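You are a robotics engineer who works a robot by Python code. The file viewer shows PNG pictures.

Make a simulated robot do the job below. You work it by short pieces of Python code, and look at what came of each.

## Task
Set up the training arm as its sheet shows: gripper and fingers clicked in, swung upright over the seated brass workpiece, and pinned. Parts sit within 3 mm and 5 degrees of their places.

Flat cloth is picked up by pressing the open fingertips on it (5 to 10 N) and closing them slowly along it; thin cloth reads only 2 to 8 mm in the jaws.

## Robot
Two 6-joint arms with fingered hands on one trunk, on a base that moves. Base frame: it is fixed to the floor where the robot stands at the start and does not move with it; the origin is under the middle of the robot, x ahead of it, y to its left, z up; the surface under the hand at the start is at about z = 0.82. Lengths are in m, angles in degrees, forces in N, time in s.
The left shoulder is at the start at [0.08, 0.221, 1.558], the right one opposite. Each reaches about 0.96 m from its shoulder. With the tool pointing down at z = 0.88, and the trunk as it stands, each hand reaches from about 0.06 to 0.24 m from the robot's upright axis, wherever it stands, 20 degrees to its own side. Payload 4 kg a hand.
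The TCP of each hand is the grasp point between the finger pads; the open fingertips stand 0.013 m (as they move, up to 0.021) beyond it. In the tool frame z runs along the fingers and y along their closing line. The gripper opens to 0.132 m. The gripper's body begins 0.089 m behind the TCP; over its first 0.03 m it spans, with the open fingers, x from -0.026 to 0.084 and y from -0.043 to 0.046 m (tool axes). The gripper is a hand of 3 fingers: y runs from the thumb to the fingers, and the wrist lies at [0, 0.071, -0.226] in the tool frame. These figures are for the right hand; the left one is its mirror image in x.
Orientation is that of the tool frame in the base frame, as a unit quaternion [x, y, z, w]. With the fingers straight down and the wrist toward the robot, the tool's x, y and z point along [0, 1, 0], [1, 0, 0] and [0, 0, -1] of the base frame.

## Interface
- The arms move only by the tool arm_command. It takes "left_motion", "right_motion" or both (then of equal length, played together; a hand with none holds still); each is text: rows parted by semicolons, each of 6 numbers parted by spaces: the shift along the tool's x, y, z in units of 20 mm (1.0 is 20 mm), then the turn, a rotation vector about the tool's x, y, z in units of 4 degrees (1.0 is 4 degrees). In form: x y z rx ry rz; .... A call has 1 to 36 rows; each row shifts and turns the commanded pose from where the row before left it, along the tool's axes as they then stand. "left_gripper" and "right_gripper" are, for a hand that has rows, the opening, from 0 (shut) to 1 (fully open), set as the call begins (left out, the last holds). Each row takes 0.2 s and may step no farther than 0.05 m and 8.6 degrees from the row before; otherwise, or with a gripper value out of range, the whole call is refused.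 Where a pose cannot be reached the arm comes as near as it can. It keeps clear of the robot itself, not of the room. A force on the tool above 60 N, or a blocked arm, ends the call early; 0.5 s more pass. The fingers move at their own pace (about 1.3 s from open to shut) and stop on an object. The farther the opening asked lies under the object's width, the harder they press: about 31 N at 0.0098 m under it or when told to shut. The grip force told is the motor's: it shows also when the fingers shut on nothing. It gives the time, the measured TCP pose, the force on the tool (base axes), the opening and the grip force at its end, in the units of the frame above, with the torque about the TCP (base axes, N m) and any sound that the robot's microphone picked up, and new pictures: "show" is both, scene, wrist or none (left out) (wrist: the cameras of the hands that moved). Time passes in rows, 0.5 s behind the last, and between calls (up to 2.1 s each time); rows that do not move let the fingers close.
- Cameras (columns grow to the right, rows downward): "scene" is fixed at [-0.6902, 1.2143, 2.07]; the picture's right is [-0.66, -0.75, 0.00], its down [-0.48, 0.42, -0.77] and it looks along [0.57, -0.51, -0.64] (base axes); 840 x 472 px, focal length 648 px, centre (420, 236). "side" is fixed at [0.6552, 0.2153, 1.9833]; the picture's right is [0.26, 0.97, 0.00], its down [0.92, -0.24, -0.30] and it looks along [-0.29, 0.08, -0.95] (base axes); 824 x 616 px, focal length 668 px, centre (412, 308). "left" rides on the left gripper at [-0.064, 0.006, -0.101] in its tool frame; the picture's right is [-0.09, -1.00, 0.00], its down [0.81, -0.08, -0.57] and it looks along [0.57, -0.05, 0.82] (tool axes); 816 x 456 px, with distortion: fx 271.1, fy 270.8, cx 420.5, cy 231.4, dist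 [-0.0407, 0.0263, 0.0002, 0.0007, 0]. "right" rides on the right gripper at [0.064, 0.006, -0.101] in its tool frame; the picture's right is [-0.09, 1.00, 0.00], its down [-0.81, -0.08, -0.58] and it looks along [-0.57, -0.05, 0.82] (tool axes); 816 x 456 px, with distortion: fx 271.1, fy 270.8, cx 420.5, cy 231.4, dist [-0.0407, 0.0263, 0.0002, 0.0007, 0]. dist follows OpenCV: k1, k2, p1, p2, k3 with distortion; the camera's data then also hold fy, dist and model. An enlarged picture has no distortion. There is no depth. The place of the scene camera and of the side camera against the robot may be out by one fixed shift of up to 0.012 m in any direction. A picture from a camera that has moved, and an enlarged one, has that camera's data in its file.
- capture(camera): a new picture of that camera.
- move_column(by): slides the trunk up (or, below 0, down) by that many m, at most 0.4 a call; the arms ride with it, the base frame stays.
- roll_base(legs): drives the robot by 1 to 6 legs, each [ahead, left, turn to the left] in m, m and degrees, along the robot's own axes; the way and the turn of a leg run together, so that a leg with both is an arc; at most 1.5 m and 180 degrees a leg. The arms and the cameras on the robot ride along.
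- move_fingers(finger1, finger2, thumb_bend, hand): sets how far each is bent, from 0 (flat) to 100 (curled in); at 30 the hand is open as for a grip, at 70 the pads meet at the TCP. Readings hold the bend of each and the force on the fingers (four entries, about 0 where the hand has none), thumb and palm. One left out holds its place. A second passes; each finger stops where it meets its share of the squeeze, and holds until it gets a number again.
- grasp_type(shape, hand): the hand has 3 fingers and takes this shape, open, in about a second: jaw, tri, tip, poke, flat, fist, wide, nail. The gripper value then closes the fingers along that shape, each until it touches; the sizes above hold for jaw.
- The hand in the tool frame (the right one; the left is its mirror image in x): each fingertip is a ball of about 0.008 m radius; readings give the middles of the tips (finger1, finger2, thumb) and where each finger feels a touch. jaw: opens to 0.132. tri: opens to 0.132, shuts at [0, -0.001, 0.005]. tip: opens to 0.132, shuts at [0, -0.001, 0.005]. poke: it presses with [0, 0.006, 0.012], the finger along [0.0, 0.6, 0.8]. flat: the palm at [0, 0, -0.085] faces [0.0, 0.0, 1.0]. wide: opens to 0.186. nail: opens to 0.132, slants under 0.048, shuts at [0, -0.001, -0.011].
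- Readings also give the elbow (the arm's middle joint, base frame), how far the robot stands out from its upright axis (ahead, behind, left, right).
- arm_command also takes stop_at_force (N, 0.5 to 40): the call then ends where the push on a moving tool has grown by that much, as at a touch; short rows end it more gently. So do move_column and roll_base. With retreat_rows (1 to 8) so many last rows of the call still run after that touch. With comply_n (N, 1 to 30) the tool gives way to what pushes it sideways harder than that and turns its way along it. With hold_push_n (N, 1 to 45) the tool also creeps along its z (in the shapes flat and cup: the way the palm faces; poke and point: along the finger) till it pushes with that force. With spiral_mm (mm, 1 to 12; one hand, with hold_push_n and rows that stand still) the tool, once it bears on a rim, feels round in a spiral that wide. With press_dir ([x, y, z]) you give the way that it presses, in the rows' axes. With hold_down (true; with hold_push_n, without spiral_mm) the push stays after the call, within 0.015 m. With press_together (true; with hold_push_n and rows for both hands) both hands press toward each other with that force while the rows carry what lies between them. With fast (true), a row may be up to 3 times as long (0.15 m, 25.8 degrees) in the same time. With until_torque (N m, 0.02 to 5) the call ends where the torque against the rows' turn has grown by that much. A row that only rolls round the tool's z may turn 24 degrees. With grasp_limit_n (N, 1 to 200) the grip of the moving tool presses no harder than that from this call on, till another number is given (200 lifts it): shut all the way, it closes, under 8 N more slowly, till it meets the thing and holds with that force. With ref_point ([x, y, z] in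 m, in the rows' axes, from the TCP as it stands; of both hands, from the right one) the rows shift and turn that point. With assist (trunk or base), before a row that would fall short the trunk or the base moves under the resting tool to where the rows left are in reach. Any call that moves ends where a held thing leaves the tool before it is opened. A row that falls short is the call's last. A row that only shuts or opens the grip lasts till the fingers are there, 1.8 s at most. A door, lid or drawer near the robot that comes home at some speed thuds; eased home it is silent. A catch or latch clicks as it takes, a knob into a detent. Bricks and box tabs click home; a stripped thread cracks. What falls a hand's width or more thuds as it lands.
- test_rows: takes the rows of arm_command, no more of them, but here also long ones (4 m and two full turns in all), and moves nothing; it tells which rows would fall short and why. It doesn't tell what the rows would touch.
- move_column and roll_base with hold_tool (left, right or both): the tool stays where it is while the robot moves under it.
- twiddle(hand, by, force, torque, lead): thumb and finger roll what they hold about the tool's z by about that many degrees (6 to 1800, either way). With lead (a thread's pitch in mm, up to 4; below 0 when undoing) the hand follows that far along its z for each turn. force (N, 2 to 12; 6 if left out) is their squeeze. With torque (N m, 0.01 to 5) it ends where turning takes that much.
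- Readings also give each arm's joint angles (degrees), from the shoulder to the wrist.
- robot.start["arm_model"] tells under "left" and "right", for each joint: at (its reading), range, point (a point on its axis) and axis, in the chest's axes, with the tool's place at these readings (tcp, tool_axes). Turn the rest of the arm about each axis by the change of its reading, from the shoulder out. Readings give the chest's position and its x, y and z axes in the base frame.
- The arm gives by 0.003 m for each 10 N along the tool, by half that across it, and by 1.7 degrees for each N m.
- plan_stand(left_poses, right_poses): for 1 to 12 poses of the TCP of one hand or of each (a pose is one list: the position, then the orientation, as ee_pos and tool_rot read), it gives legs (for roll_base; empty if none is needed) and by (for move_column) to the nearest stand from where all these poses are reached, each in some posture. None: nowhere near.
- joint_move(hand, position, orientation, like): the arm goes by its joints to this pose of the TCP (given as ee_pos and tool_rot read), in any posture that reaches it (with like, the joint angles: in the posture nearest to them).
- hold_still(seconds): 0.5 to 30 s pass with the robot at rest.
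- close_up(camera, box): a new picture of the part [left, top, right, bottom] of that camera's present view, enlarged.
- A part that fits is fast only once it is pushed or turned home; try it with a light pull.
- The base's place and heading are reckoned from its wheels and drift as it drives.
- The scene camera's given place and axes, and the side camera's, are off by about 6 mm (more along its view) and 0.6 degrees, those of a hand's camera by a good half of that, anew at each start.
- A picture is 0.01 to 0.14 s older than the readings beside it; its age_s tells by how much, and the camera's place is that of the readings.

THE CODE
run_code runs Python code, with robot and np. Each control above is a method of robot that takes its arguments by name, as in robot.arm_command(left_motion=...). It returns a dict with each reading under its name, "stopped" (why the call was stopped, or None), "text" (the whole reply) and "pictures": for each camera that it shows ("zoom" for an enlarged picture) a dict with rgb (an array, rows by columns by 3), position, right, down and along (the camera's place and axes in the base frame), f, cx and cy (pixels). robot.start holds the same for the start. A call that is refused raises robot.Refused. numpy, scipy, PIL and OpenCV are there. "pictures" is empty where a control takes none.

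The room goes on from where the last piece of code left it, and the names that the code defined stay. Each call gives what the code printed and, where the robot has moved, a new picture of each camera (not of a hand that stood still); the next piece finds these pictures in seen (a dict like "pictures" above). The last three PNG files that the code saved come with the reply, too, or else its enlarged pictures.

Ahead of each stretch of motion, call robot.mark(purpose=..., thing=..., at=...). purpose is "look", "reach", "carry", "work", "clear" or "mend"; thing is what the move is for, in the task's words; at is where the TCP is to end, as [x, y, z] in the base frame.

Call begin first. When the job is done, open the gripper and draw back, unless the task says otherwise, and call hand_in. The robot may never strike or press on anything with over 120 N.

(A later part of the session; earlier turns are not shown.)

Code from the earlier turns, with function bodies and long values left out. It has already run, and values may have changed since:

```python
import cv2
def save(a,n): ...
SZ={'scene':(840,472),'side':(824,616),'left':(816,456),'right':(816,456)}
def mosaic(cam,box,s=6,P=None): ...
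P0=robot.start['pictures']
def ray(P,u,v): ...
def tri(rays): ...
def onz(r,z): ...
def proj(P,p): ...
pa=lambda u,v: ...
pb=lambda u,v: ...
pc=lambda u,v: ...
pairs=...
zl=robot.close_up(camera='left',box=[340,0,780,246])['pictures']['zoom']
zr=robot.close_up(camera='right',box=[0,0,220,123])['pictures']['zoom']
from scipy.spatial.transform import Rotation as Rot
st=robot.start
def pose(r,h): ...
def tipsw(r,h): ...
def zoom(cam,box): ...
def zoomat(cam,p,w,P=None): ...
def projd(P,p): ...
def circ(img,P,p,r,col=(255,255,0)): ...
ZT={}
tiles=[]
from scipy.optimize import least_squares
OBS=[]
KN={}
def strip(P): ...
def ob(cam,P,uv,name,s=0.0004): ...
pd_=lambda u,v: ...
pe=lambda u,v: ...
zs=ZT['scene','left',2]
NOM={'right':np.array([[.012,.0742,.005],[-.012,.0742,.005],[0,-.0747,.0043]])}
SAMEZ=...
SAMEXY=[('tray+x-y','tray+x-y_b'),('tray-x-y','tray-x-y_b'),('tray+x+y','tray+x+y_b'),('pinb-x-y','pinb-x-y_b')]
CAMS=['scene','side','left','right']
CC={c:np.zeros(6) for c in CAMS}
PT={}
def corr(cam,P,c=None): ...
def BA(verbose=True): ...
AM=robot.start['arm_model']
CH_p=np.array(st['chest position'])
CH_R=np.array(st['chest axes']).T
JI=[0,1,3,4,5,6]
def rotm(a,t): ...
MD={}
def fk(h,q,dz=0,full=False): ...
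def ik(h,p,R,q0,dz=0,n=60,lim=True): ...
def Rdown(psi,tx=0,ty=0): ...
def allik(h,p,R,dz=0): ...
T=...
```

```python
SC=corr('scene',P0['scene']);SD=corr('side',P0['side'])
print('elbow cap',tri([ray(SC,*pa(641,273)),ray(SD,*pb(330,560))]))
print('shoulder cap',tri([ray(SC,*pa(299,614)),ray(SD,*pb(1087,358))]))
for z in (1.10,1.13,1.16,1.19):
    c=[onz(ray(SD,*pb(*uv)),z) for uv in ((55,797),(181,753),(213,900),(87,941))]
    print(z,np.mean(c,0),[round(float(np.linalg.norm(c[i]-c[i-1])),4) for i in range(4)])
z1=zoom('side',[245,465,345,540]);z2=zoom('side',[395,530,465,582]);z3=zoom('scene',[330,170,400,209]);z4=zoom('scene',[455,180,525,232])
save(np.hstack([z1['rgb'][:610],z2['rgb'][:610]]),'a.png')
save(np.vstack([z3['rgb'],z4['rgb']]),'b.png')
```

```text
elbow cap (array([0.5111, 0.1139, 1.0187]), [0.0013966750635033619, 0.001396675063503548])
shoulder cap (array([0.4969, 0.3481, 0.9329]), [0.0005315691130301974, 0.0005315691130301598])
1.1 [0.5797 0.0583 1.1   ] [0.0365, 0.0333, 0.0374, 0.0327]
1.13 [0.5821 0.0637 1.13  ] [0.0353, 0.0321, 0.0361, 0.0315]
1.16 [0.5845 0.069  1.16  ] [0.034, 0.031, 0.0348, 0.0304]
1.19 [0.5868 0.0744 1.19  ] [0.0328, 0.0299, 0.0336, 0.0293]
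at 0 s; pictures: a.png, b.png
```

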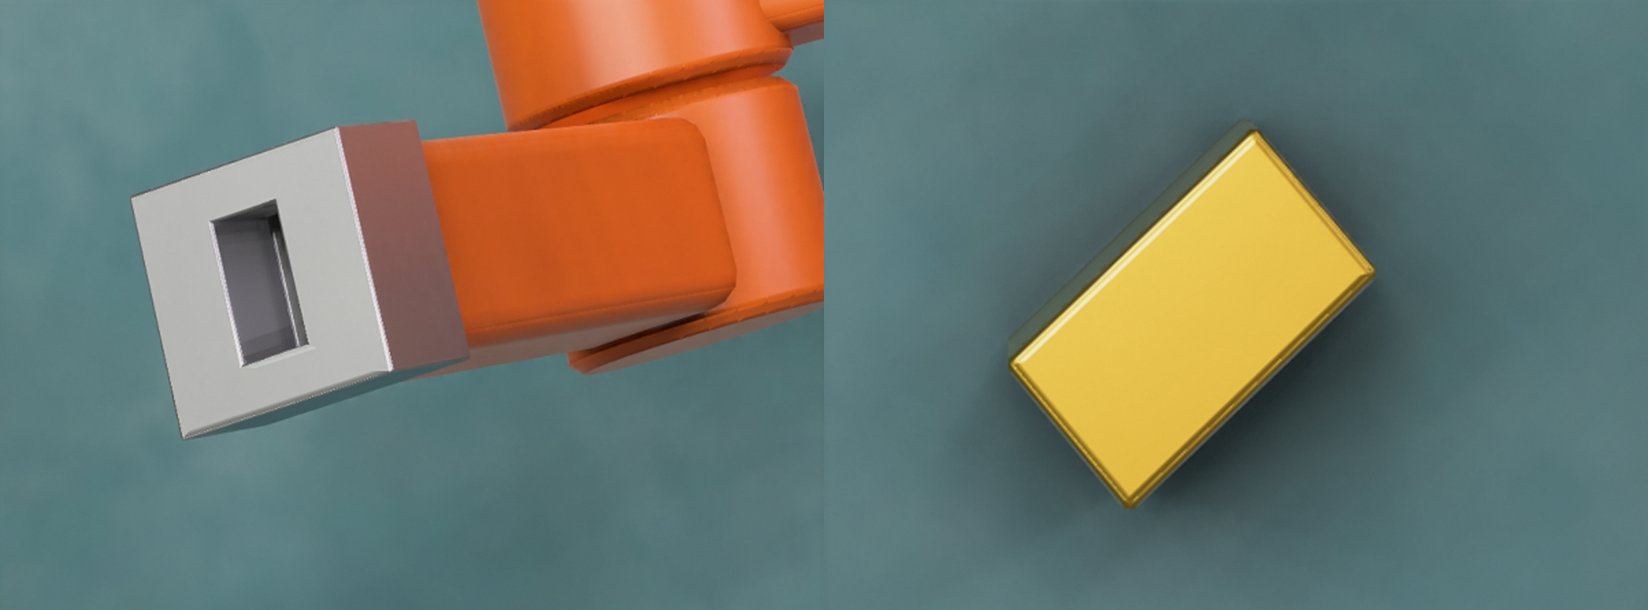

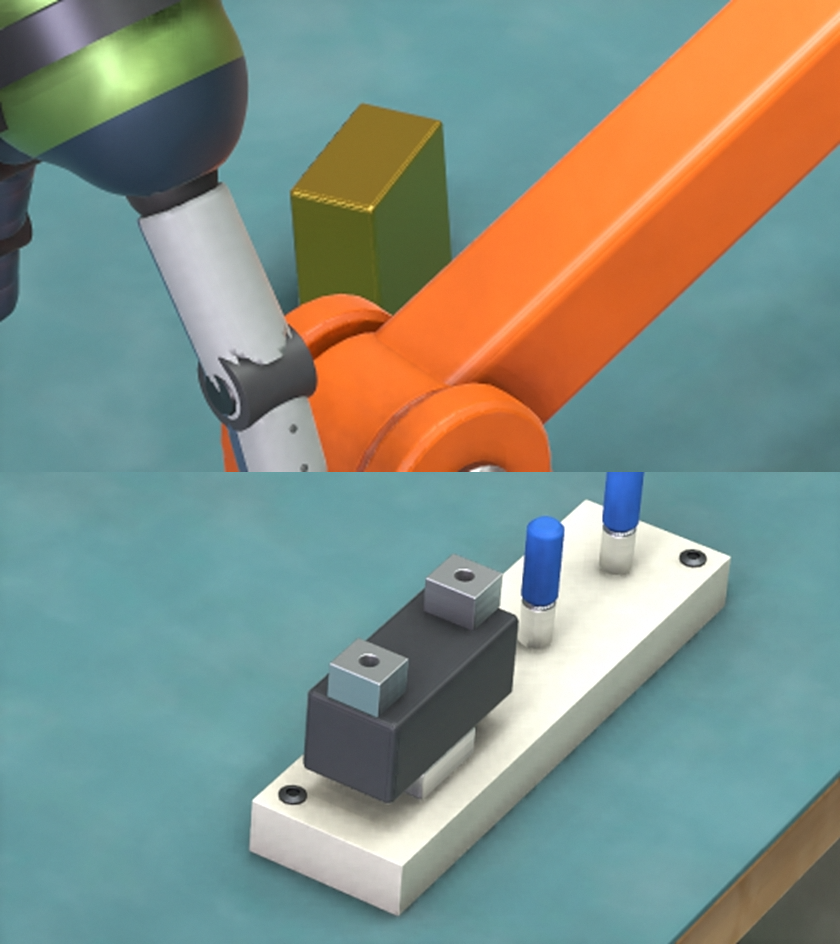

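```python
from scipy.interpolate import PchipInterpolator, CubicSpline
from scipy.spatial.transform import RotationSpline, Slerp
br=np.array([onz(ray(corr('side',z2),u-824,v),0.8685) for u,v in ((1255,129),(1376,270),(1130,508),(1009,365))])
print(br,br.mean(0),[np.linalg.norm(br[i]-br[i-1]) for i in range(4)]);d=br[0]-br[3]+br[1]-br[2];BRpsi=np.degrees(np.arctan2(d[1],d[0]))+90;print(BRpsi)
BR=br.mean(0)
NE=np.mean([PT[k] for k in ('nin+x+y','nin+x-y','nin-x+y','nin-x-y')],0);d=PT['nest+x+y']-PT['nest+x-y']+PT['nest-x+y']-PT['nest-x-y'];print(NE,np.degrees(np.arctan2(d[1],d[0])))
shTR=tri([ray(SC,311,188),ray(SD,600,369)])[0];shBR=tri([ray(SC,358,284),ray(SD,520,328)])[0];shBL=tri([ray(SC,243,381),ray(SD,714,232)])[0];shTL=shTR+shBL-shBR
print(shTR,shBR,shBL,shTL,onz(ray(SD,578,421),.822))
def seg(a,b,r,step=.012):
    a=np.array(a,float);b=np.array(b,float);n=max(2,int(np.linalg.norm(b-a)/step)+1)
    return np.c_[np.linspace(a,b,n),np.full(n,r)]
TC=np.array([.5336,.3476]);SHZ=.933
def tarm(az=270.8,el=20,fa=68,full=False,parts=False):
    # az: heading of the arm; el: upper arm's elevation; fa: forearm's elevation (90 = straight up, -90 = down)
    u=np.array([np.cos(np.radians(az)),np.sin(np.radians(az)),0]);w=np.array([-u[1],u[0],0]);Z=np.array([0,0,1.])
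    S=np.r_[TC,SHZ];E=S+.25*(np.cos(np.radians(el))*u+np.sin(np.radians(el))*Z);F=E+.046*w
    f=np.cos(np.radians(fa))*u+np.sin(np.radians(fa))*Z
    o={'turret':seg(np.r_[TC,.85],np.r_[TC,.87],.05),'sh':seg(S-.02*w,S+.02*w,.031),'ua':seg(S,E,.018),'elb':seg(E-.01*w,F+.005*w,.027),'fa':seg(F,F+f*LF,.021),'lug':seg(np.r_[TC,.885]-.05*w,np.r_[TC,.885]-.077*w,.016)}
    if full:
        o['gr']=seg(F+f*(LF+.03)-.03*w,F+f*(LF+.03)+.03*w,.025);o['fi']=np.vstack([seg(F+f*(LF+.05)+s*.03*w,F+f*(LF+.105)+s*.03*w,.008) for s in (-1,1)])
    return o
LF=.125
ENV0={'sheet':np.vstack([seg(shBR+(shTR-shBR)*t,shBL+(shTL-shBL)*t,.004,.015) for t in np.linspace(0,1,16)]),'lock':seg([.517,.42,.84],[.517,.42,.865],.022),
 'trayg':seg([.3425,.034,.883],[.3545,-.025,.883],.022),'f1':seg([.3657,-.0788,.85],[.3657,-.0788,.887],.007),'f2':seg([.3766,-.1326,.85],[.3766,-.1326,.887],.007),'pinb':seg([.277,.602,.84],[.277,.602,.85],.034)}
def handpts(h,op):
    s=1 if h=='right' else -1;t=op/2+.008;k=.036+op*.25
    o=[seg([0,0,-.125],[0,.005,-.13],.046),seg([0,0,-.14],[0,.071,-.226],.04),seg([-.02,.071,-.226],[.02,.071,-.226],.05),seg([s*.04,.006,-.11],[s*.07,.006,-.108],.02)]
    for x,sg in ((.012,1),(-.012,1),(0,-1)):
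        o+=[seg([x,sg*.028,-.095],[x,sg*k,-.045],.012),seg([x,sg*k,-.045],[x,sg*t,.01],.0095)]
    return np.vstack(o)
def robpts(h,p,R,q,op,dz):
    H=handpts(h,op);H=np.c_[H[:,:3]@R.T+p,H[:,3]]
    pts=fk(h,q,dz,True)[2]
    return np.vstack([H,seg(pts[1],pts[2],.065,.03),seg(pts[2],pts[4],.055,.03)])
def clear(A,env):
    return {k:float((np.linalg.norm(A[:,None,:3]-B[None,:,:3],axis=2)-A[:,None,3]-B[None,:,3]).min()) for k,B in env.items()}
def path(way,n=None,vmax=.04,wmax=7.5,ease=True,nmin=3):
    # way: list of (p,R); a smooth curve through them, eased at both ends
    Pp=np.array([w[0] for w in way],float);Rs=Rot.from_matrix([w[1] for w in way])
    dl=[max(np.linalg.norm(Pp[i+1]-Pp[i])/vmax,np.degrees((Rs[i].inv()*Rs[i+1]).magnitude())/wmax,1e-3) for i in range(len(way)-1)]
    s=np.r_[0,np.cumsum(dl)];fp=PchipInterpolator(s,Pp);fr=RotationSpline(s,Rs) if len(way)>2 else Slerp(s,Rs)
    ss=np.linspace(0,s[-1],400);pp=fp(ss);rr=fr(ss)
    c=np.r_[0,np.cumsum(np.maximum(np.linalg.norm(np.diff(pp,axis=0),axis=1)/vmax,np.degrees((rr[:-1].inv()*rr[1:]).magnitude())/wmax))]
    if n is None: n=max(nmin,int(np.ceil(c[-1]+(2 if ease else 0))))
    v=np.ones(n)
    if ease and n>=3:
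        v[0]=v[-1]=.35
        if n>=5: v[1]=v[-2]=.75
    t=np.interp(np.cumsum(v)/v.sum()*c[-1],c,ss)
    return [(fp(x),fr(min(x,s[-1])).as_matrix()) for x in t]
def rows(p0,R0,poses):
    out=[];p,R=p0,R0
    for p1,R1 in poses:
        d=R.T@(p1-p)/.02;r=np.degrees(Rot.from_matrix(R.T@R1).as_rotvec())/4
        out.append(' '.join('%.4f'%x for x in np.r_[d,r]));p,R=p1,R1
    return '; '.join(out)
def qnow(r,h): return np.array(r[h+'_joint angles'])[JI]
def sim(h,poses,q0,op,env,dz=0,show=True):
    q=q0;mn={};Q=[]
    for i,(p,R) in enumerate(poses):
        q,e=ik(h,p+FKOFF,R,q,dz);Q.append(q)
        A=robpts(h,p,R,q,op[i] if np.ndim(op) else op,dz);c=clear(A,env);c['table']=float((A[:,2]-A[:,3]).min()-.8215)
        k=min(c,key=c.get)
        if show: print(i,p.round(3),np.round(q).astype(int),'err %.1f'%(e*1000),k,round(c[k]*1000))
    return Q
FKOFF=np.array([-.0035,0,.0027])
env={**ENV0,**tarm()}
for ty in (-12,-8,8,12):
    print(ty,[np.round(q) for q in allik('left',np.r_[NE[:2],.872],Rdown(191.3,0,ty))],[np.round(q) for q in allik('left',np.r_[BR[:2],.862],Rdown(BRpsi,0,ty),-.06)],[np.round(q) for q in allik('left',np.r_[BR[:2],.92],Rdown(BRpsi,0,ty),0)])
print(Rdown(191.3,0,10))
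```

```text
[[0.6844 0.2403 0.8685]
 [0.7056 0.2512 0.8685]
 [0.7258 0.212  0.8685]
 [0.7047 0.201  0.8685]] [0.7051 0.2261 0.8685] [np.float64(0.044163311769220476), np.float64(0.02381009173029529), np.float64(0.04410390676538737), np.float64(0.02378758566244757)]
207.28563533441394
[0.4188 0.2822 0.8503] 101.31478125834195
[0.5214 0.5158 1.0859] [0.3774 0.4905 0.8253] [0.2918 0.8973 0.8318] [0.4357 0.9227 1.0924] [0.5611 0.5373 0.822 ]
-12 [array([   0.,  -14.,   94.,  -24.,  -44., -162.]), array([  0., -14.,  94., 156.,  44.,  18.])] [array([  -7.,   49.,   12.,  -48.,  -41., -119.]), array([ -7.,  49.,  12., 132.,  41.,  61.])] []
-8 [array([   3.,  -14.,   95.,  -17.,  -43., -167.]), array([  3., -14.,  95., 163.,  43.,  13.])] [array([  -5.,   40.,   30.,  -39.,  -45., -128.]), array([ -5.,  40.,  30., 141.,  45.,  52.])] [array([  -5.,   41.,   28.,  -39.,  -44., -127.]), array([ -5.,  41.,  28., 141.,  44.,  53.])]
8 [array([ 16., -14.,  95.,  14., -42., 171.])] [array([   0.,   30.,   47.,  -18.,  -40., -140.]), array([  0.,  30.,  47., 162.,  40.,  40.])] [array([   0.,   31.,   47.,  -18.,  -39., -140.]), array([  0.,  31.,  47., 162.,  39.,  40.])]
12 [array([ 20., -14.,  95.,  21., -43., 165.]), array([  20.,  -14.,   95., -159.,   43.,  -15.])] [array([   1.,   29.,   49.,  -13.,  -38., -143.])] [array([   1.,   29.,   49.,  -13.,  -38., -142.])]
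[[ 0.193  -0.9806  0.034 ]
 [-0.9657 -0.1959 -0.1703]
 [ 0.1736  0.     -0.9848]]
at 0 s; pictures: none, as the robot has not moved
```

```python
cur=robot.start
RB=Rdown(BRpsi,0,-9)
pB=np.r_[BR[:2],.937]-.009*RB[:,2]
p0,R0=pose(cur,'left')
way=[(p0,R0),(np.array([.578,.392,.99]),Rdown(-28)),(np.array([.64,.325,1.02]),Rdown(-88,0,-4)),(pB,RB)]
PS=path(way)
ops=np.maximum(.06,.132-.02*np.arange(1,len(PS)+1))
Q=sim('left',PS,qnow(cur,'left'),ops,env)
print(robot.test_rows(left_motion=rows(p0,R0,PS))['text'])
```

```text
0 [0.569 0.4   0.948] [  17   37   41  -14 -115  -22] err 5.7 sh 15
1 [0.57  0.399 0.959] [  17   36   46  -18 -115  -28] err 16.5 sh 21
2 [0.572 0.397 0.973] [  16   34   51  -22 -115  -36] err 24.0 sh 27
3 [0.575 0.394 0.984] [  15   33   54  -26 -115  -43] err 23.3 sh 29
4 [0.579 0.391 0.991] [  14   32   57  -30 -115  -50] err 14.8 sh 32
5 [0.584 0.387 0.997] [  13   32   59  -32 -115  -57] err 2.5 sh 36
6 [0.59  0.381 1.002] [  11   31   60  -35 -113  -63] err 0.0 sh 41
7 [0.597 0.373 1.007] [  10   31   61  -37 -111  -69] err 0.0 sh 46
8 [0.605 0.365 1.011] [   9   32   62  -38 -108  -75] err 0.0 sh 49
9 [0.614 0.355 1.015] [   7   32   62  -39 -105  -80] err 0.0 sh 54
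10 [0.623 0.346 1.018] [   6   32   62  -40 -102  -86] err 0.0 sh 60
11 [0.631 0.336 1.019] [  5  32  62 -40 -99 -91] err 0.0 sh 66
12 [0.639 0.326 1.02 ] [  3  32  62 -40 -96 -96] err 0.0 sh 74
13 [0.647 0.317 1.019] [   2   32   61  -40  -92 -100] err 0.0 ua 81
14 [0.654 0.307 1.016] [   1   32   61  -40  -88 -105] err 0.0 ua 81
15 [0.661 0.296 1.011] [   0   32   60  -40  -84 -109] err 0.0 ua 81
16 [0.669 0.285 1.004] [  -1   32   58  -39  -79 -114] err 0.0 ua 81
17 [0.676 0.274 0.996] [  -2   33   57  -39  -74 -118] err 0.0 ua 83
18 [0.683 0.263 0.985] [  -3   33   54  -38  -69 -122] err 0.0 fa 77
19 [0.691 0.251 0.974] [  -4   34   51  -37  -64 -126] err 0.0 fa 65
20 [0.698 0.239 0.961] [  -5   35   47  -36  -58 -130] err 0.0 fa 53
21 [0.703 0.229 0.951] [  -6   36   44  -35  -54 -133] err 0.0 fa 44
22 [0.706 0.225 0.946] [  -6   36   42  -35  -52 -134] err 0.0 fa 40
left hand would fall short: row 2, 3, 4, 19, 20, 21, 22, 23 (row 2: joint 5 at its end (1 is at the shoulder); short by 0.011 m and 5.0 degrees; another posture of the arm reaches the last pose; with assist the robot looks for a place from which the rows are in reach)
left fingertips at the last pose, as now bent (base frame): [[0.633, 0.201, 0.944], [0.644, 0.18, 0.94], [0.771, 0.259, 0.943]]
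at 0 s; pictures: scene, side
```

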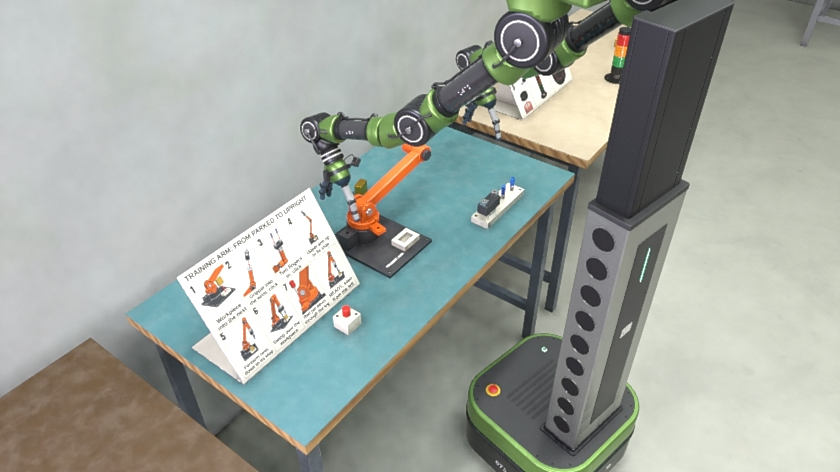

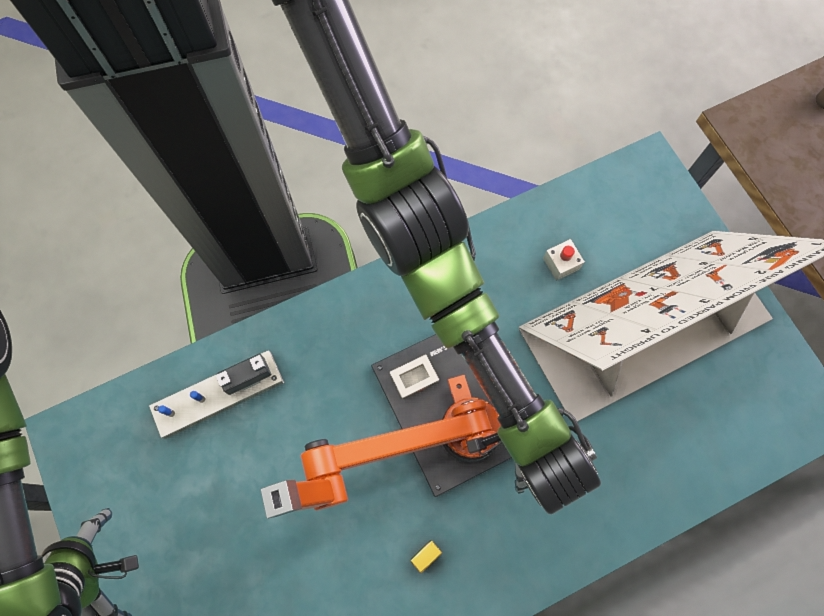

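```python
def test(h,PS,r=None):
    p0,R0=pose(r or cur,h);t=robot.test_rows(**{h+'_motion':rows(p0,R0,PS)})['text'];return t.split('\n')[0]
for zz in (.937,.97,1.0):
  for ty in (-9,0):
    RB=Rdown(BRpsi,0,ty);pB=np.r_[BR[:2],zz]-.009*RB[:,2]
    way=[(p0,R0),(np.array([.578,.395,.975]),Rdown(-35)),(np.array([.64,.325,1.02]),Rdown(-90,0,ty/2)),(pB,RB)]
    PS=path(way);print(zz,ty,len(PS),test('left',PS))
RB=Rdown(BRpsi,0,-9)
print(robot.plan_stand(left_poses=[list(np.r_[BR[:2],.866])+list(Rot.from_matrix(RB).as_quat())]))
```

```text
0.937 -9 23 every row is in reach
0.937 0 23 every row is in reach
0.97 -9 23 every row is in reach
0.97 0 23 every row is in reach
1.0 -9 23 every row is in reach
1.0 0 23 every row is in reach
{'stopped': None, 'text': 'legs: [[0.075, 0.0, 0.0]]\nby: -0.2', 'legs': [[0.075, 0.0, 0.0]], 'by': -0.2, 'pictures': {}}
at 0 s; pictures: scene, side
```

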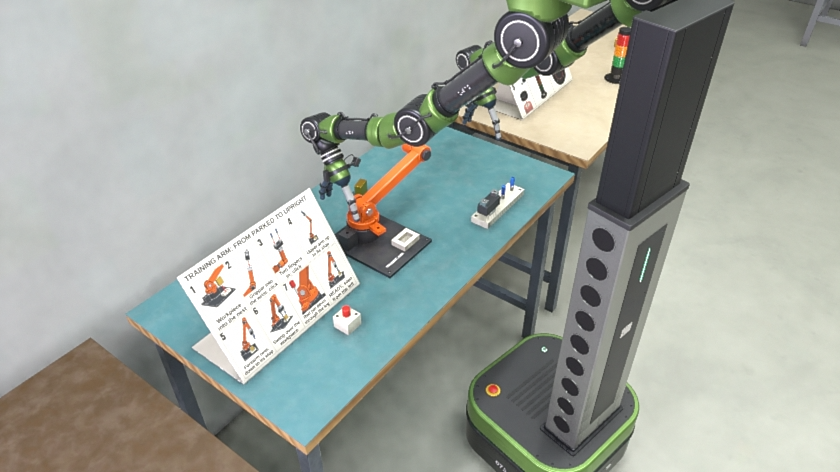

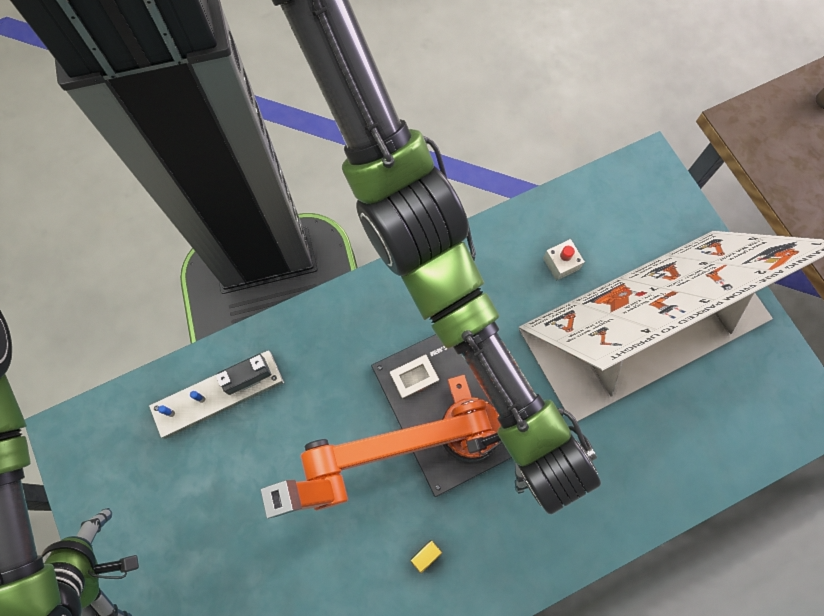

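```python
RB=Rdown(BRpsi,0,-9);pB=np.r_[BR[:2],.937]-.009*RB[:,2]
way=[(p0,R0),(np.array([.578,.395,.975]),Rdown(-35)),(np.array([.64,.325,1.02]),Rdown(-90,0,-4.5)),(pB,RB)]
PS=path(way)
Q=sim('left',PS,qnow(cur,'left'),.06,env,show=False)
sim('left',[(pB-[0,0,.08],RB)],Q[-1],.06,env,dz=-.08)
CMD={h:pose(cur,h) for h in ('left','right')}
def brief(r,hs=('left','right')):
    print('t',r['time'],'stopped',r['stopped'],'trunk',r.get('trunk travel left (down, up)'))
    for h in hs:
        p,R=pose(r,h);e=np.degrees(Rot.from_matrix(R@CMD[h][1].T).as_rotvec())
        print(h,p,'err mm',((p-CMD[h][0])*1000).round(1),'deg',e.round(2),'F',r[h+'_contact_force'],'T',r[h+'_ft_torque'],'op',r[h+'_opening'],'grip',r[h+'_finger_force'],'q',r[h+'_joint angles'])
    for l in r['text'].split('\n'):
        if not l.startswith(('left_','right_','time','trunk','robot x','stands','chest')): print('  >',l)
def go(left=None,right=None,**kw):
    global cur
    a={}
    for h,PSh in (('left',left),('right',right)):
        if PSh is not None: a[h+'_motion']=rows(*CMD[h],PSh)
    r=robot.arm_command(**a,**kw);cur=r
    for h,PSh in (('left',left),('right',right)):
        if PSh is not None: CMD[h]=PSh[-1]
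    brief(r,[h for h,x in (('left',left),('right',right)) if x is not None]);return r
robot.mark(purpose='reach',thing='brass workpiece',at=[round(float(x),4) for x in pB-[0,0,.08]])
r=go(left=PS,left_gripper=.42)
print(r['text'])
```

```text
0 [0.706 0.225 0.866] [  -6   36   42  -35  -52 -134] err 0.0 fa 10
t 5.3 stopped None trunk [-0.811, 0.029]
left [0.705  0.223  0.9452] err mm [-0.8 -1.9 -0.7] deg [-0.18  0.1   0.13] F [-0.6, -0.2, -0.5] T [0.02, 0.04, 0.0] op 0.0551 grip 0.1 q [-6.0, 36.0, 0.0, 42.4, -35.2, -52.0, -134.3]
  > left joints allow a turn about the tool's z of: [20.0, -20.0]
time: 5.3
left_ee_pos: [0.705, 0.223, 0.9452]
left_tool_rot: [0.852, -0.518, -0.067, -0.039]
left_contact_force: [-0.6, -0.2, -0.5]
left_ft_torque: [0.02, 0.04, 0.0]
left_opening: 0.0551
left_finger_force: 0.1
left_shape: jaw
left_bend: [53.0, 53.0, 53.0]
left_finger forces: [0.1, 0.0, 0.0, 0.1, 0.0, 0.0]
left_fingertips: [[-0.0116, 0.0355, 0.0053], [0.0121, 0.0363, 0.0051], [-0.0004, -0.0365, 0.0032]]
left_joint angles: [-6.0, 36.0, 0.0, 42.4, -35.2, -52.0, -134.3]
left_elbow: [0.3288, 0.1976, 1.2748]
right_ee_pos: [0.5998, -0.2216, 0.942]
right_tool_rot: [0.707, 0.707, -0.001, -0.001]
right_contact_force: [-0.6, 0.0, 0.5]
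right_ft_torque: [0.0, -0.02, -0.01]
right_opening: 0.132
right_finger_force: 0.0
right_shape: jaw
right_bend: [30.0, 30.0, 30.0]
right_finger forces: [0.0, 0.0, 0.0, 0.0, 0.0, 0.0]
right_fingertips: [[0.011, 0.0735, 0.0046], [-0.0119, 0.0754, 0.0048], [-0.0006, -0.0748, 0.0042]]
right_joint angles: [0.0, 38.8, 0.0, 37.2, 0.0, -115.9, 0.0]
right_elbow: [0.3415, -0.2204, 1.2893]
left joints allow a turn about the tool's z of: [20.0, -20.0]
trunk travel left (down, up): [-0.811, 0.029]
robot x, y, heading: [-0.0018, 0.0034, -0.0]
stands out: [0.777, 0.29, 0.299, 0.293]
chest position: [0.0059, -0.0001, 1.5577]
chest axes: [[1.0, 0.0, -0.0035], [0.0, 1.0, 0.0001], [0.0035, -0.0001, 1.0]]
at 5 s; pictures: scene, left, side
```

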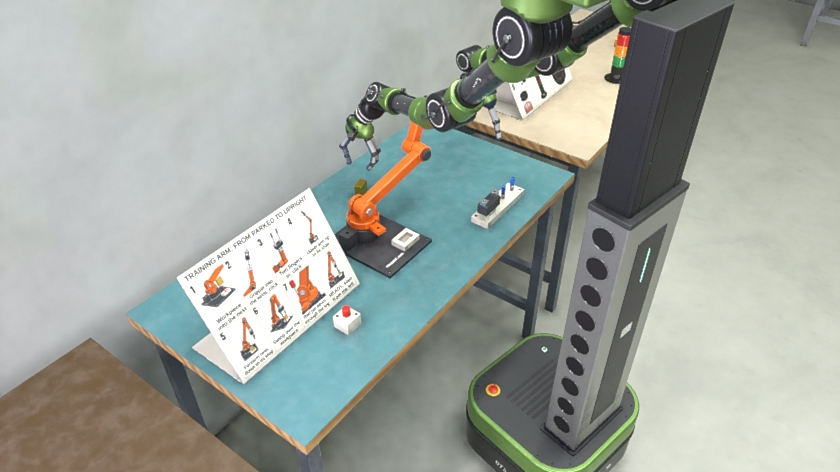

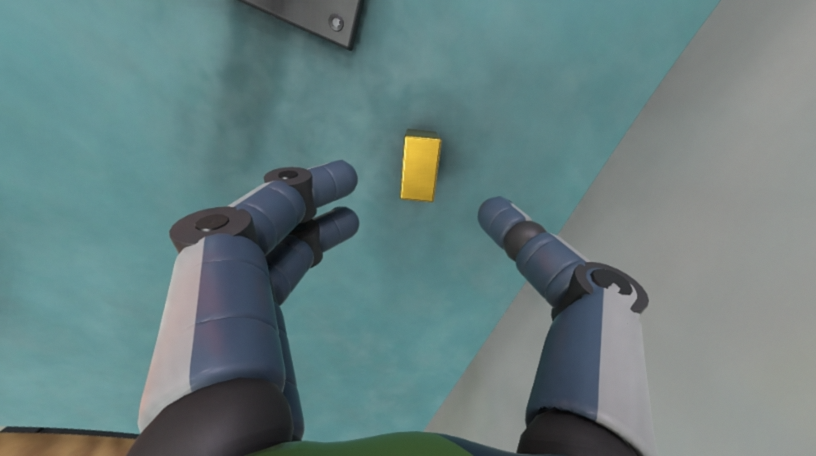

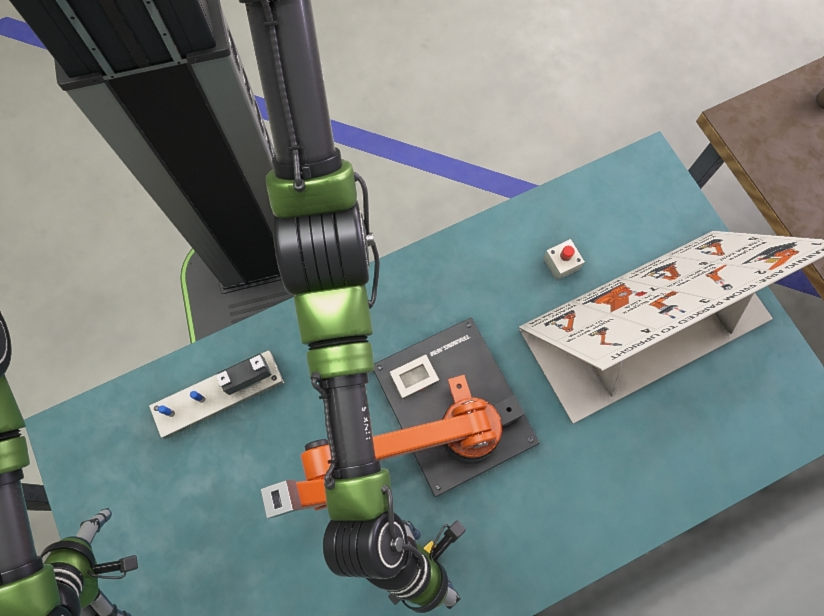

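```python
za=zoom('left',[280,0,660,213]);zb=zoom('side',[425,310,562,412]);zc=zoom('side',[425,395,562,497])
def mark(z,cam,names,s=1):
    im=cv2.resize(z['rgb'],None,fx=s,fy=s,interpolation=cv2.INTER_CUBIC) if s!=1 else z['rgb'].copy();Q=corr(cam,z)
    for n in names:
        p=PT[n] if isinstance(n,str) else n
        c=proj(Q,p)*s
        if -50<c[0]<im.shape[1]+50 and -50<c[1]<im.shape[0]+50 and (p-Q['position'])@Q['along']>0:
            cv2.circle(im,(int((c[0]-.5)*16),int((c[1]-.5)*16)),40,(255,0,255),-1,cv2.LINE_AA,4);print(n if isinstance(n,str) else np.round(n,4),c.round(1))
    return im
im=mark(za,'left',['screw+x-y']+list(br),2)
for t in tipsw(cur,'left'): 
    Q=corr('left',za);Q={**Q,'f':Q['f']*2,'cx':Q['cx']*2,'cy':Q['cy']*2};circ(im,Q,t,.008);print(proj(Q,t))
save(im,'a.png')
save(np.hstack([mark(zb,'side',list(PT)),mark(zc,'side',list(PT))]),'b.png')
```

```text
screw+x-y [231.4  95.6]
[0.6844 0.2403 0.8685] [529.2 584.5]
[0.7056 0.2512 0.8685] [677.9 599.3]
[0.7258 0.212  0.8685] [646.9 859.2]
[0.7047 0.201  0.8685] [512.4 847.9]
[246.7814 773.4474]
[256.6191 962.271 ]
[902.9867 930.1615]
lock+x+y [600.1 626.5]
lock-x+y [536.7 511.4]
lockhole [505.9 600.9]
lug-x+y [235.4 392.3]
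lug-x-y [139.3 418.5]
lughole [205.2 460.2]
nest+x+y [ 82.8 425.6]
nest-x+y [  6.  270.4]
nin+x+y [ 28.7 406.4]
nin-x+y [-12.2 322.4]
screw-x+y [263.9  93.6]
tip0left2 [443.1 487.2]
lock+x+y [600.1 115.3]
lock-x+y [536.7   0.2]
lockhole [505.9  89.7]
screw+x+y [638.7 272.2]
screw+x-y [ 79.4 557.1]
tip0left0 [570.8 557.4]
tip0left1 [661.6 531.9]
tip0left2 [443.1 -24. ]
at 5 s; pictures: a.png, b.png
```

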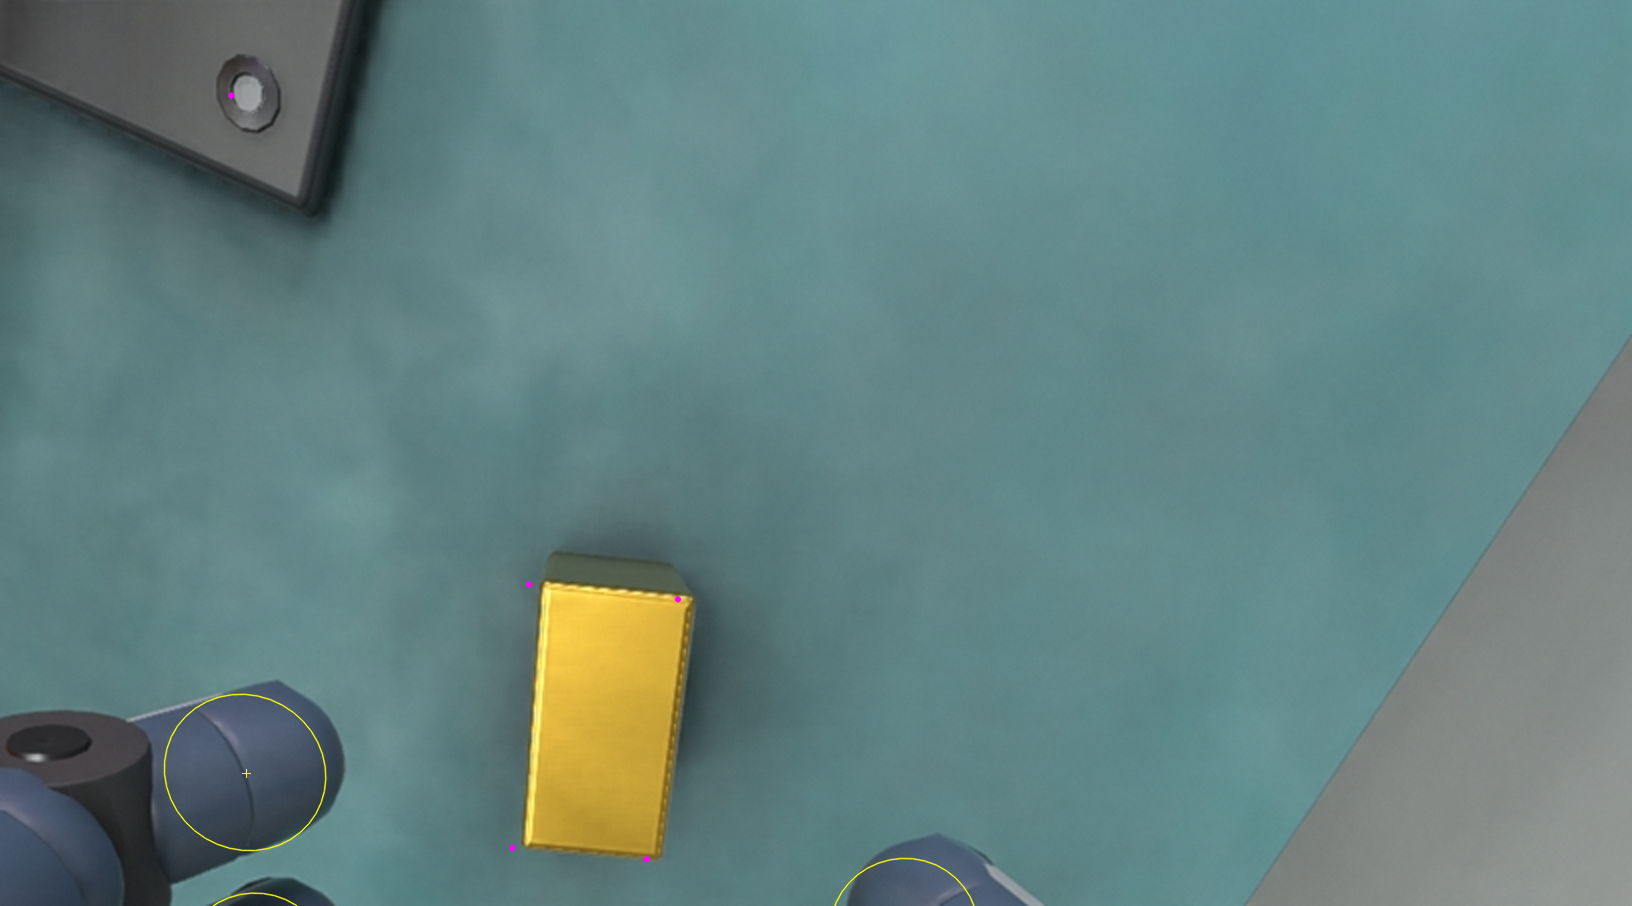

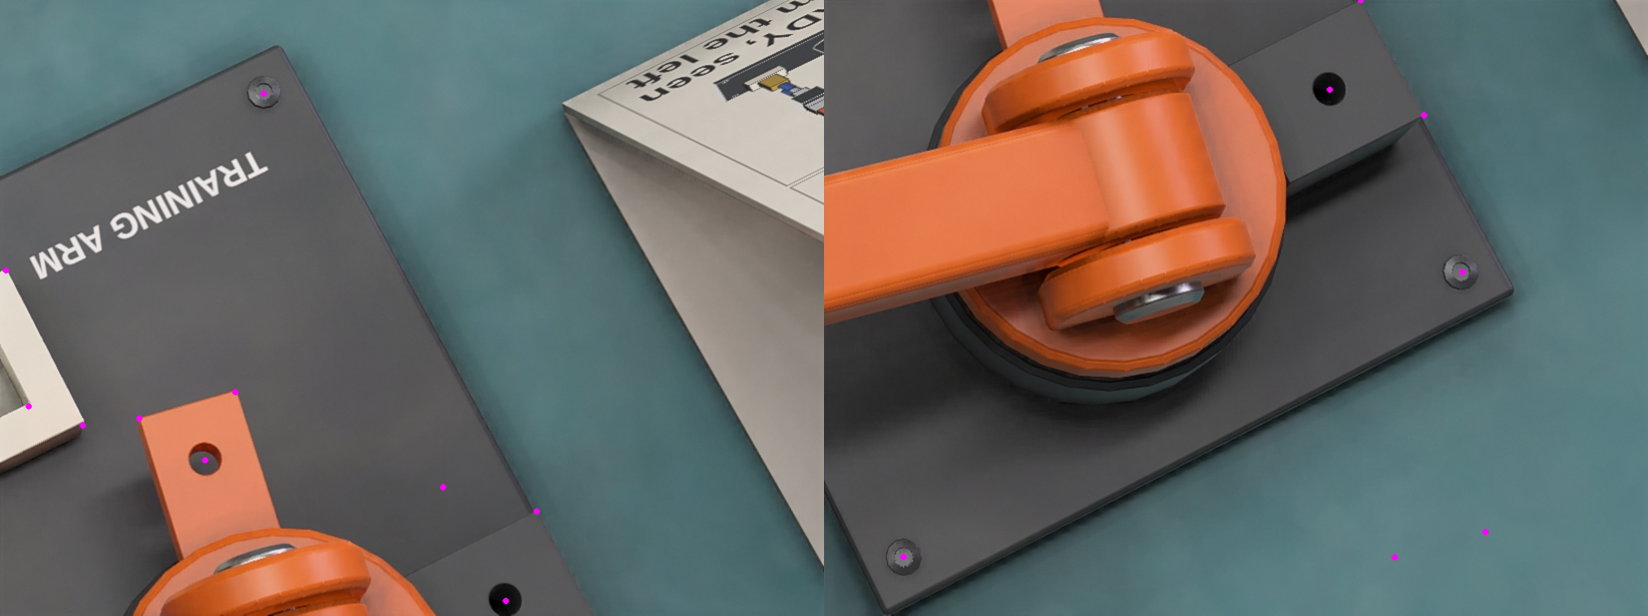

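```python
for i,((u,v),uv) in enumerate(zip(((1255,129),(1376,270),(1130,508),(1009,365)),((542,582),(694,596),(661,857),(524,846)))):
    ob('side',z2,(u-824,v),f'b{i}',.0003);ob('left',za,np.array(uv)/2,f'b{i}',.0003)
SAMEZ.append(['b0','b1','b2','b3'])
ob('left',za,np.array((248,93))/2,'screw+x-y',.0003)
ob('side',zb,(263,92),'screw-x+y',.0003);ob('side',zc,(1329-824,89),'lockhole',.0003);ob('side',zc,(1460-824,272),'screw+x+y',.0003)
OBS[:]=[o if not (o[0]=='scene' and o[4] in('nest-x-y','lug-x-y')) else o[:5]+(.002,) for o in OBS]
BA()
br=np.array([PT[f'b{i}'] for i in range(4)]);print(br,br.mean(0))
NE=np.mean([PT[k] for k in ('nin+x+y','nin+x-y','nin-x+y','nin-x-y')],0);print(NE,PT['tray+x-y_b'])
zs1=zoom('scene',[330,100,450,168+0]);zs2=zoom('scene',[325,130,405,175])
im=zs2['rgb'].copy();Q=corr('scene',zs2)
for t in tipsw(cur,'left'): circ(im,Q,t,.008);print(proj(Q,t))
save(np.vstack([zs1['rgb'],im]),'a.png')
```

```text
scene [-0.1   0.01  0.17] [  0.9   5.5 -12.9]
side [-0.    0.09 -0.22] [-1.5 -7.8  3.5]
left [-0.02  0.06 -0.07] [ 0.7  2.5 -1.2]
right [-0.09 -0.12 -0.48] [ 0.5  1.8 -8.6]
rms 0.0005048687100418385
   scene nest-x-y 2.79
   scene lug-x-y 1.98
   scene tip0left0 1.18
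   scene tip0right0 1.08
   scene nest+x-y 1.02
   scene tray-x-y_b 0.97
[[0.6855 0.2409 0.8684]
 [0.7069 0.252  0.8684]
 [0.7271 0.2127 0.8684]
 [0.7058 0.2016 0.8684]] [0.7063 0.2268 0.8684]
[0.4196 0.2829 0.85  ] [ 0.4119 -0.1564  0.8207]
[461.9295 397.971 ]
[497.1746 367.2481]
[259.5317 330.7107]
at 5 s; pictures: a.png
```

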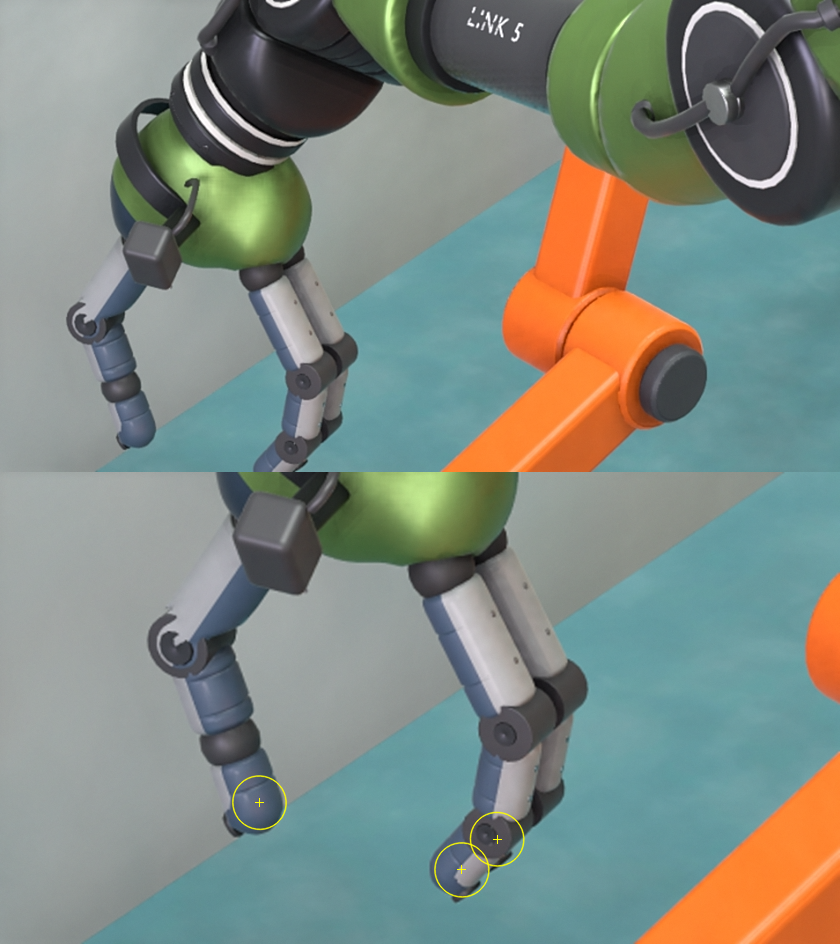

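```python
def sync(r=None):
    global cur
    if r is not None: cur=r
    for h in ('left','right'): CMD[h]=pose(cur,h)
BR=br.mean(0)
r=robot.move_column(by=-.062);sync(r);brief(r)
RB=Rdown(BRpsi,0,-9);pG=np.r_[BR[:2],.8575]-.0045*RB[:,2]
PS=path([CMD['left'],(pG,RB)],n=3);print(pG,test('left',PS))
```

```text
t 6.8 stopped None trunk [-0.749, 0.091]
left [0.7051 0.2243 0.8848] err mm [0. 0. 0.] deg [0. 0. 0.] F [-0.3, 0.0, 0.3] T [-0.02, 0.03, -0.02] op 0.0551 grip 0.0 q [-6.0, 36.0, 0.0, 42.3, -35.1, -52.0, -134.3]
right [ 0.6008 -0.2206  0.8819] err mm [0. 0. 0.] deg [0. 0. 0.] F [0.2, -0.5, 0.2] T [0.0, -0.01, -0.01] op 0.132 grip 0.2 q [0.0, 38.8, 0.0, 37.3, 0.0, -116.0, 0.1]
[0.7066 0.2262 0.8619] every row is in reach
at 7 s; pictures: scene, right, left, side
```

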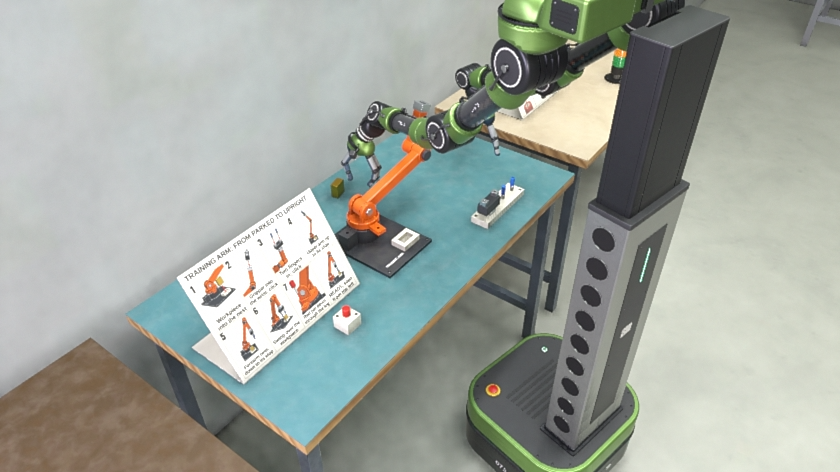

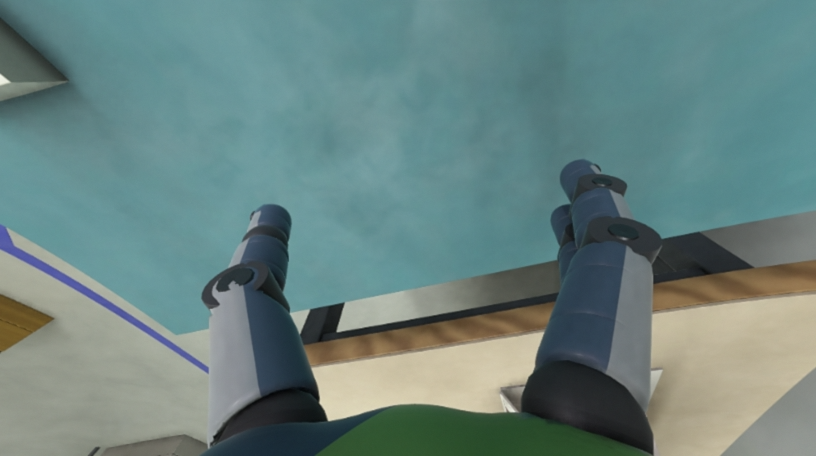

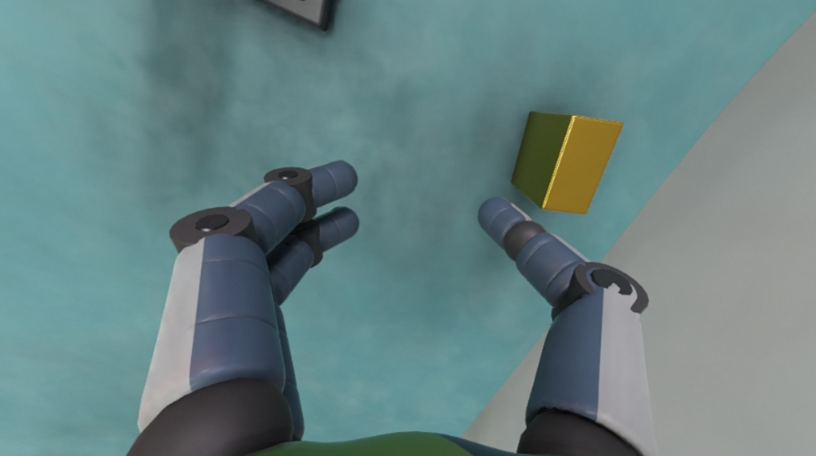

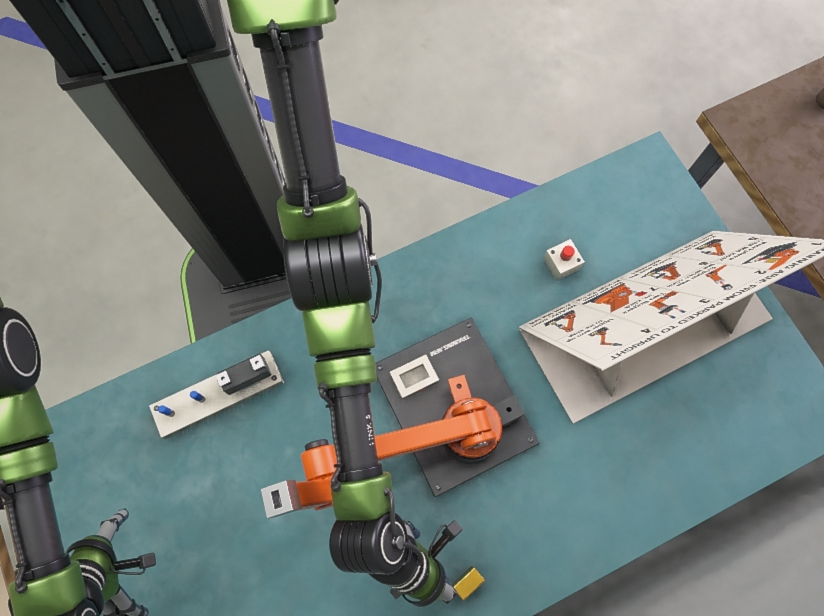

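```python
print(r['text'])
z2=zoom('side',[435,555,505,607]);za=zoom('left',[440,90,700,235]);z3=zoom('scene',[305,165,375,204])
save(np.hstack([z2['rgb'][:610],np.pad(z3['rgb'],((0,610-z3['rgb'].shape[0]),(0,0),(0,0)))]),'a.png')
save(za['rgb'],'b.png')
zw=zoom('scene',[390,90,460,129]);save(zw['rgb'],'c.png')
```

```text
time: 6.8
left_ee_pos: [0.7051, 0.2243, 0.8848]
left_tool_rot: [0.851, -0.519, -0.067, -0.039]
left_contact_force: [-0.3, 0.0, 0.3]
left_ft_torque: [-0.02, 0.03, -0.02]
left_opening: 0.0551
left_finger_force: 0.0
left_shape: jaw
left_bend: [53.0, 53.0, 53.0]
left_finger forces: [0.0, 0.1, 0.1, 0.0, 0.0, 0.0]
left_fingertips: [[-0.0116, 0.0355, 0.0053], [0.0121, 0.0363, 0.0051], [-0.0004, -0.0365, 0.0032]]
left_joint angles: [-6.0, 36.0, 0.0, 42.3, -35.1, -52.0, -134.3]
left_elbow: [0.3283, 0.1952, 1.2136]
right_ee_pos: [0.6008, -0.2206, 0.8819]
right_tool_rot: [0.707, 0.707, -0.001, -0.001]
right_contact_force: [0.2, -0.5, 0.2]
right_ft_torque: [0.0, -0.01, -0.01]
right_opening: 0.132
right_finger_force: 0.2
right_shape: jaw
right_bend: [30.0, 30.0, 30.0]
right_finger forces: [0.0, 0.0, 0.0, 0.1, 0.1, 0.1]
right_fingertips: [[0.011, 0.0735, 0.0046], [-0.0119, 0.0754, 0.0048], [-0.0006, -0.0748, 0.0042]]
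right_joint angles: [0.0, 38.8, 0.0, 37.3, 0.0, -116.0, 0.1]
right_elbow: [0.3447, -0.2226, 1.2282]
trunk travel left (down, up): [-0.749, 0.091]
robot x, y, heading: [-0.0018, 0.0034, -0.0]
stands out: [0.777, 0.29, 0.299, 0.293]
chest position: [0.0048, -0.0015, 1.4951]
chest axes: [[1.0, 0.0, -0.0034], [0.0, 1.0, 0.0001], [0.0034, -0.0001, 1.0]]
at 7 s; pictures: a.png, b.png, c.png
```

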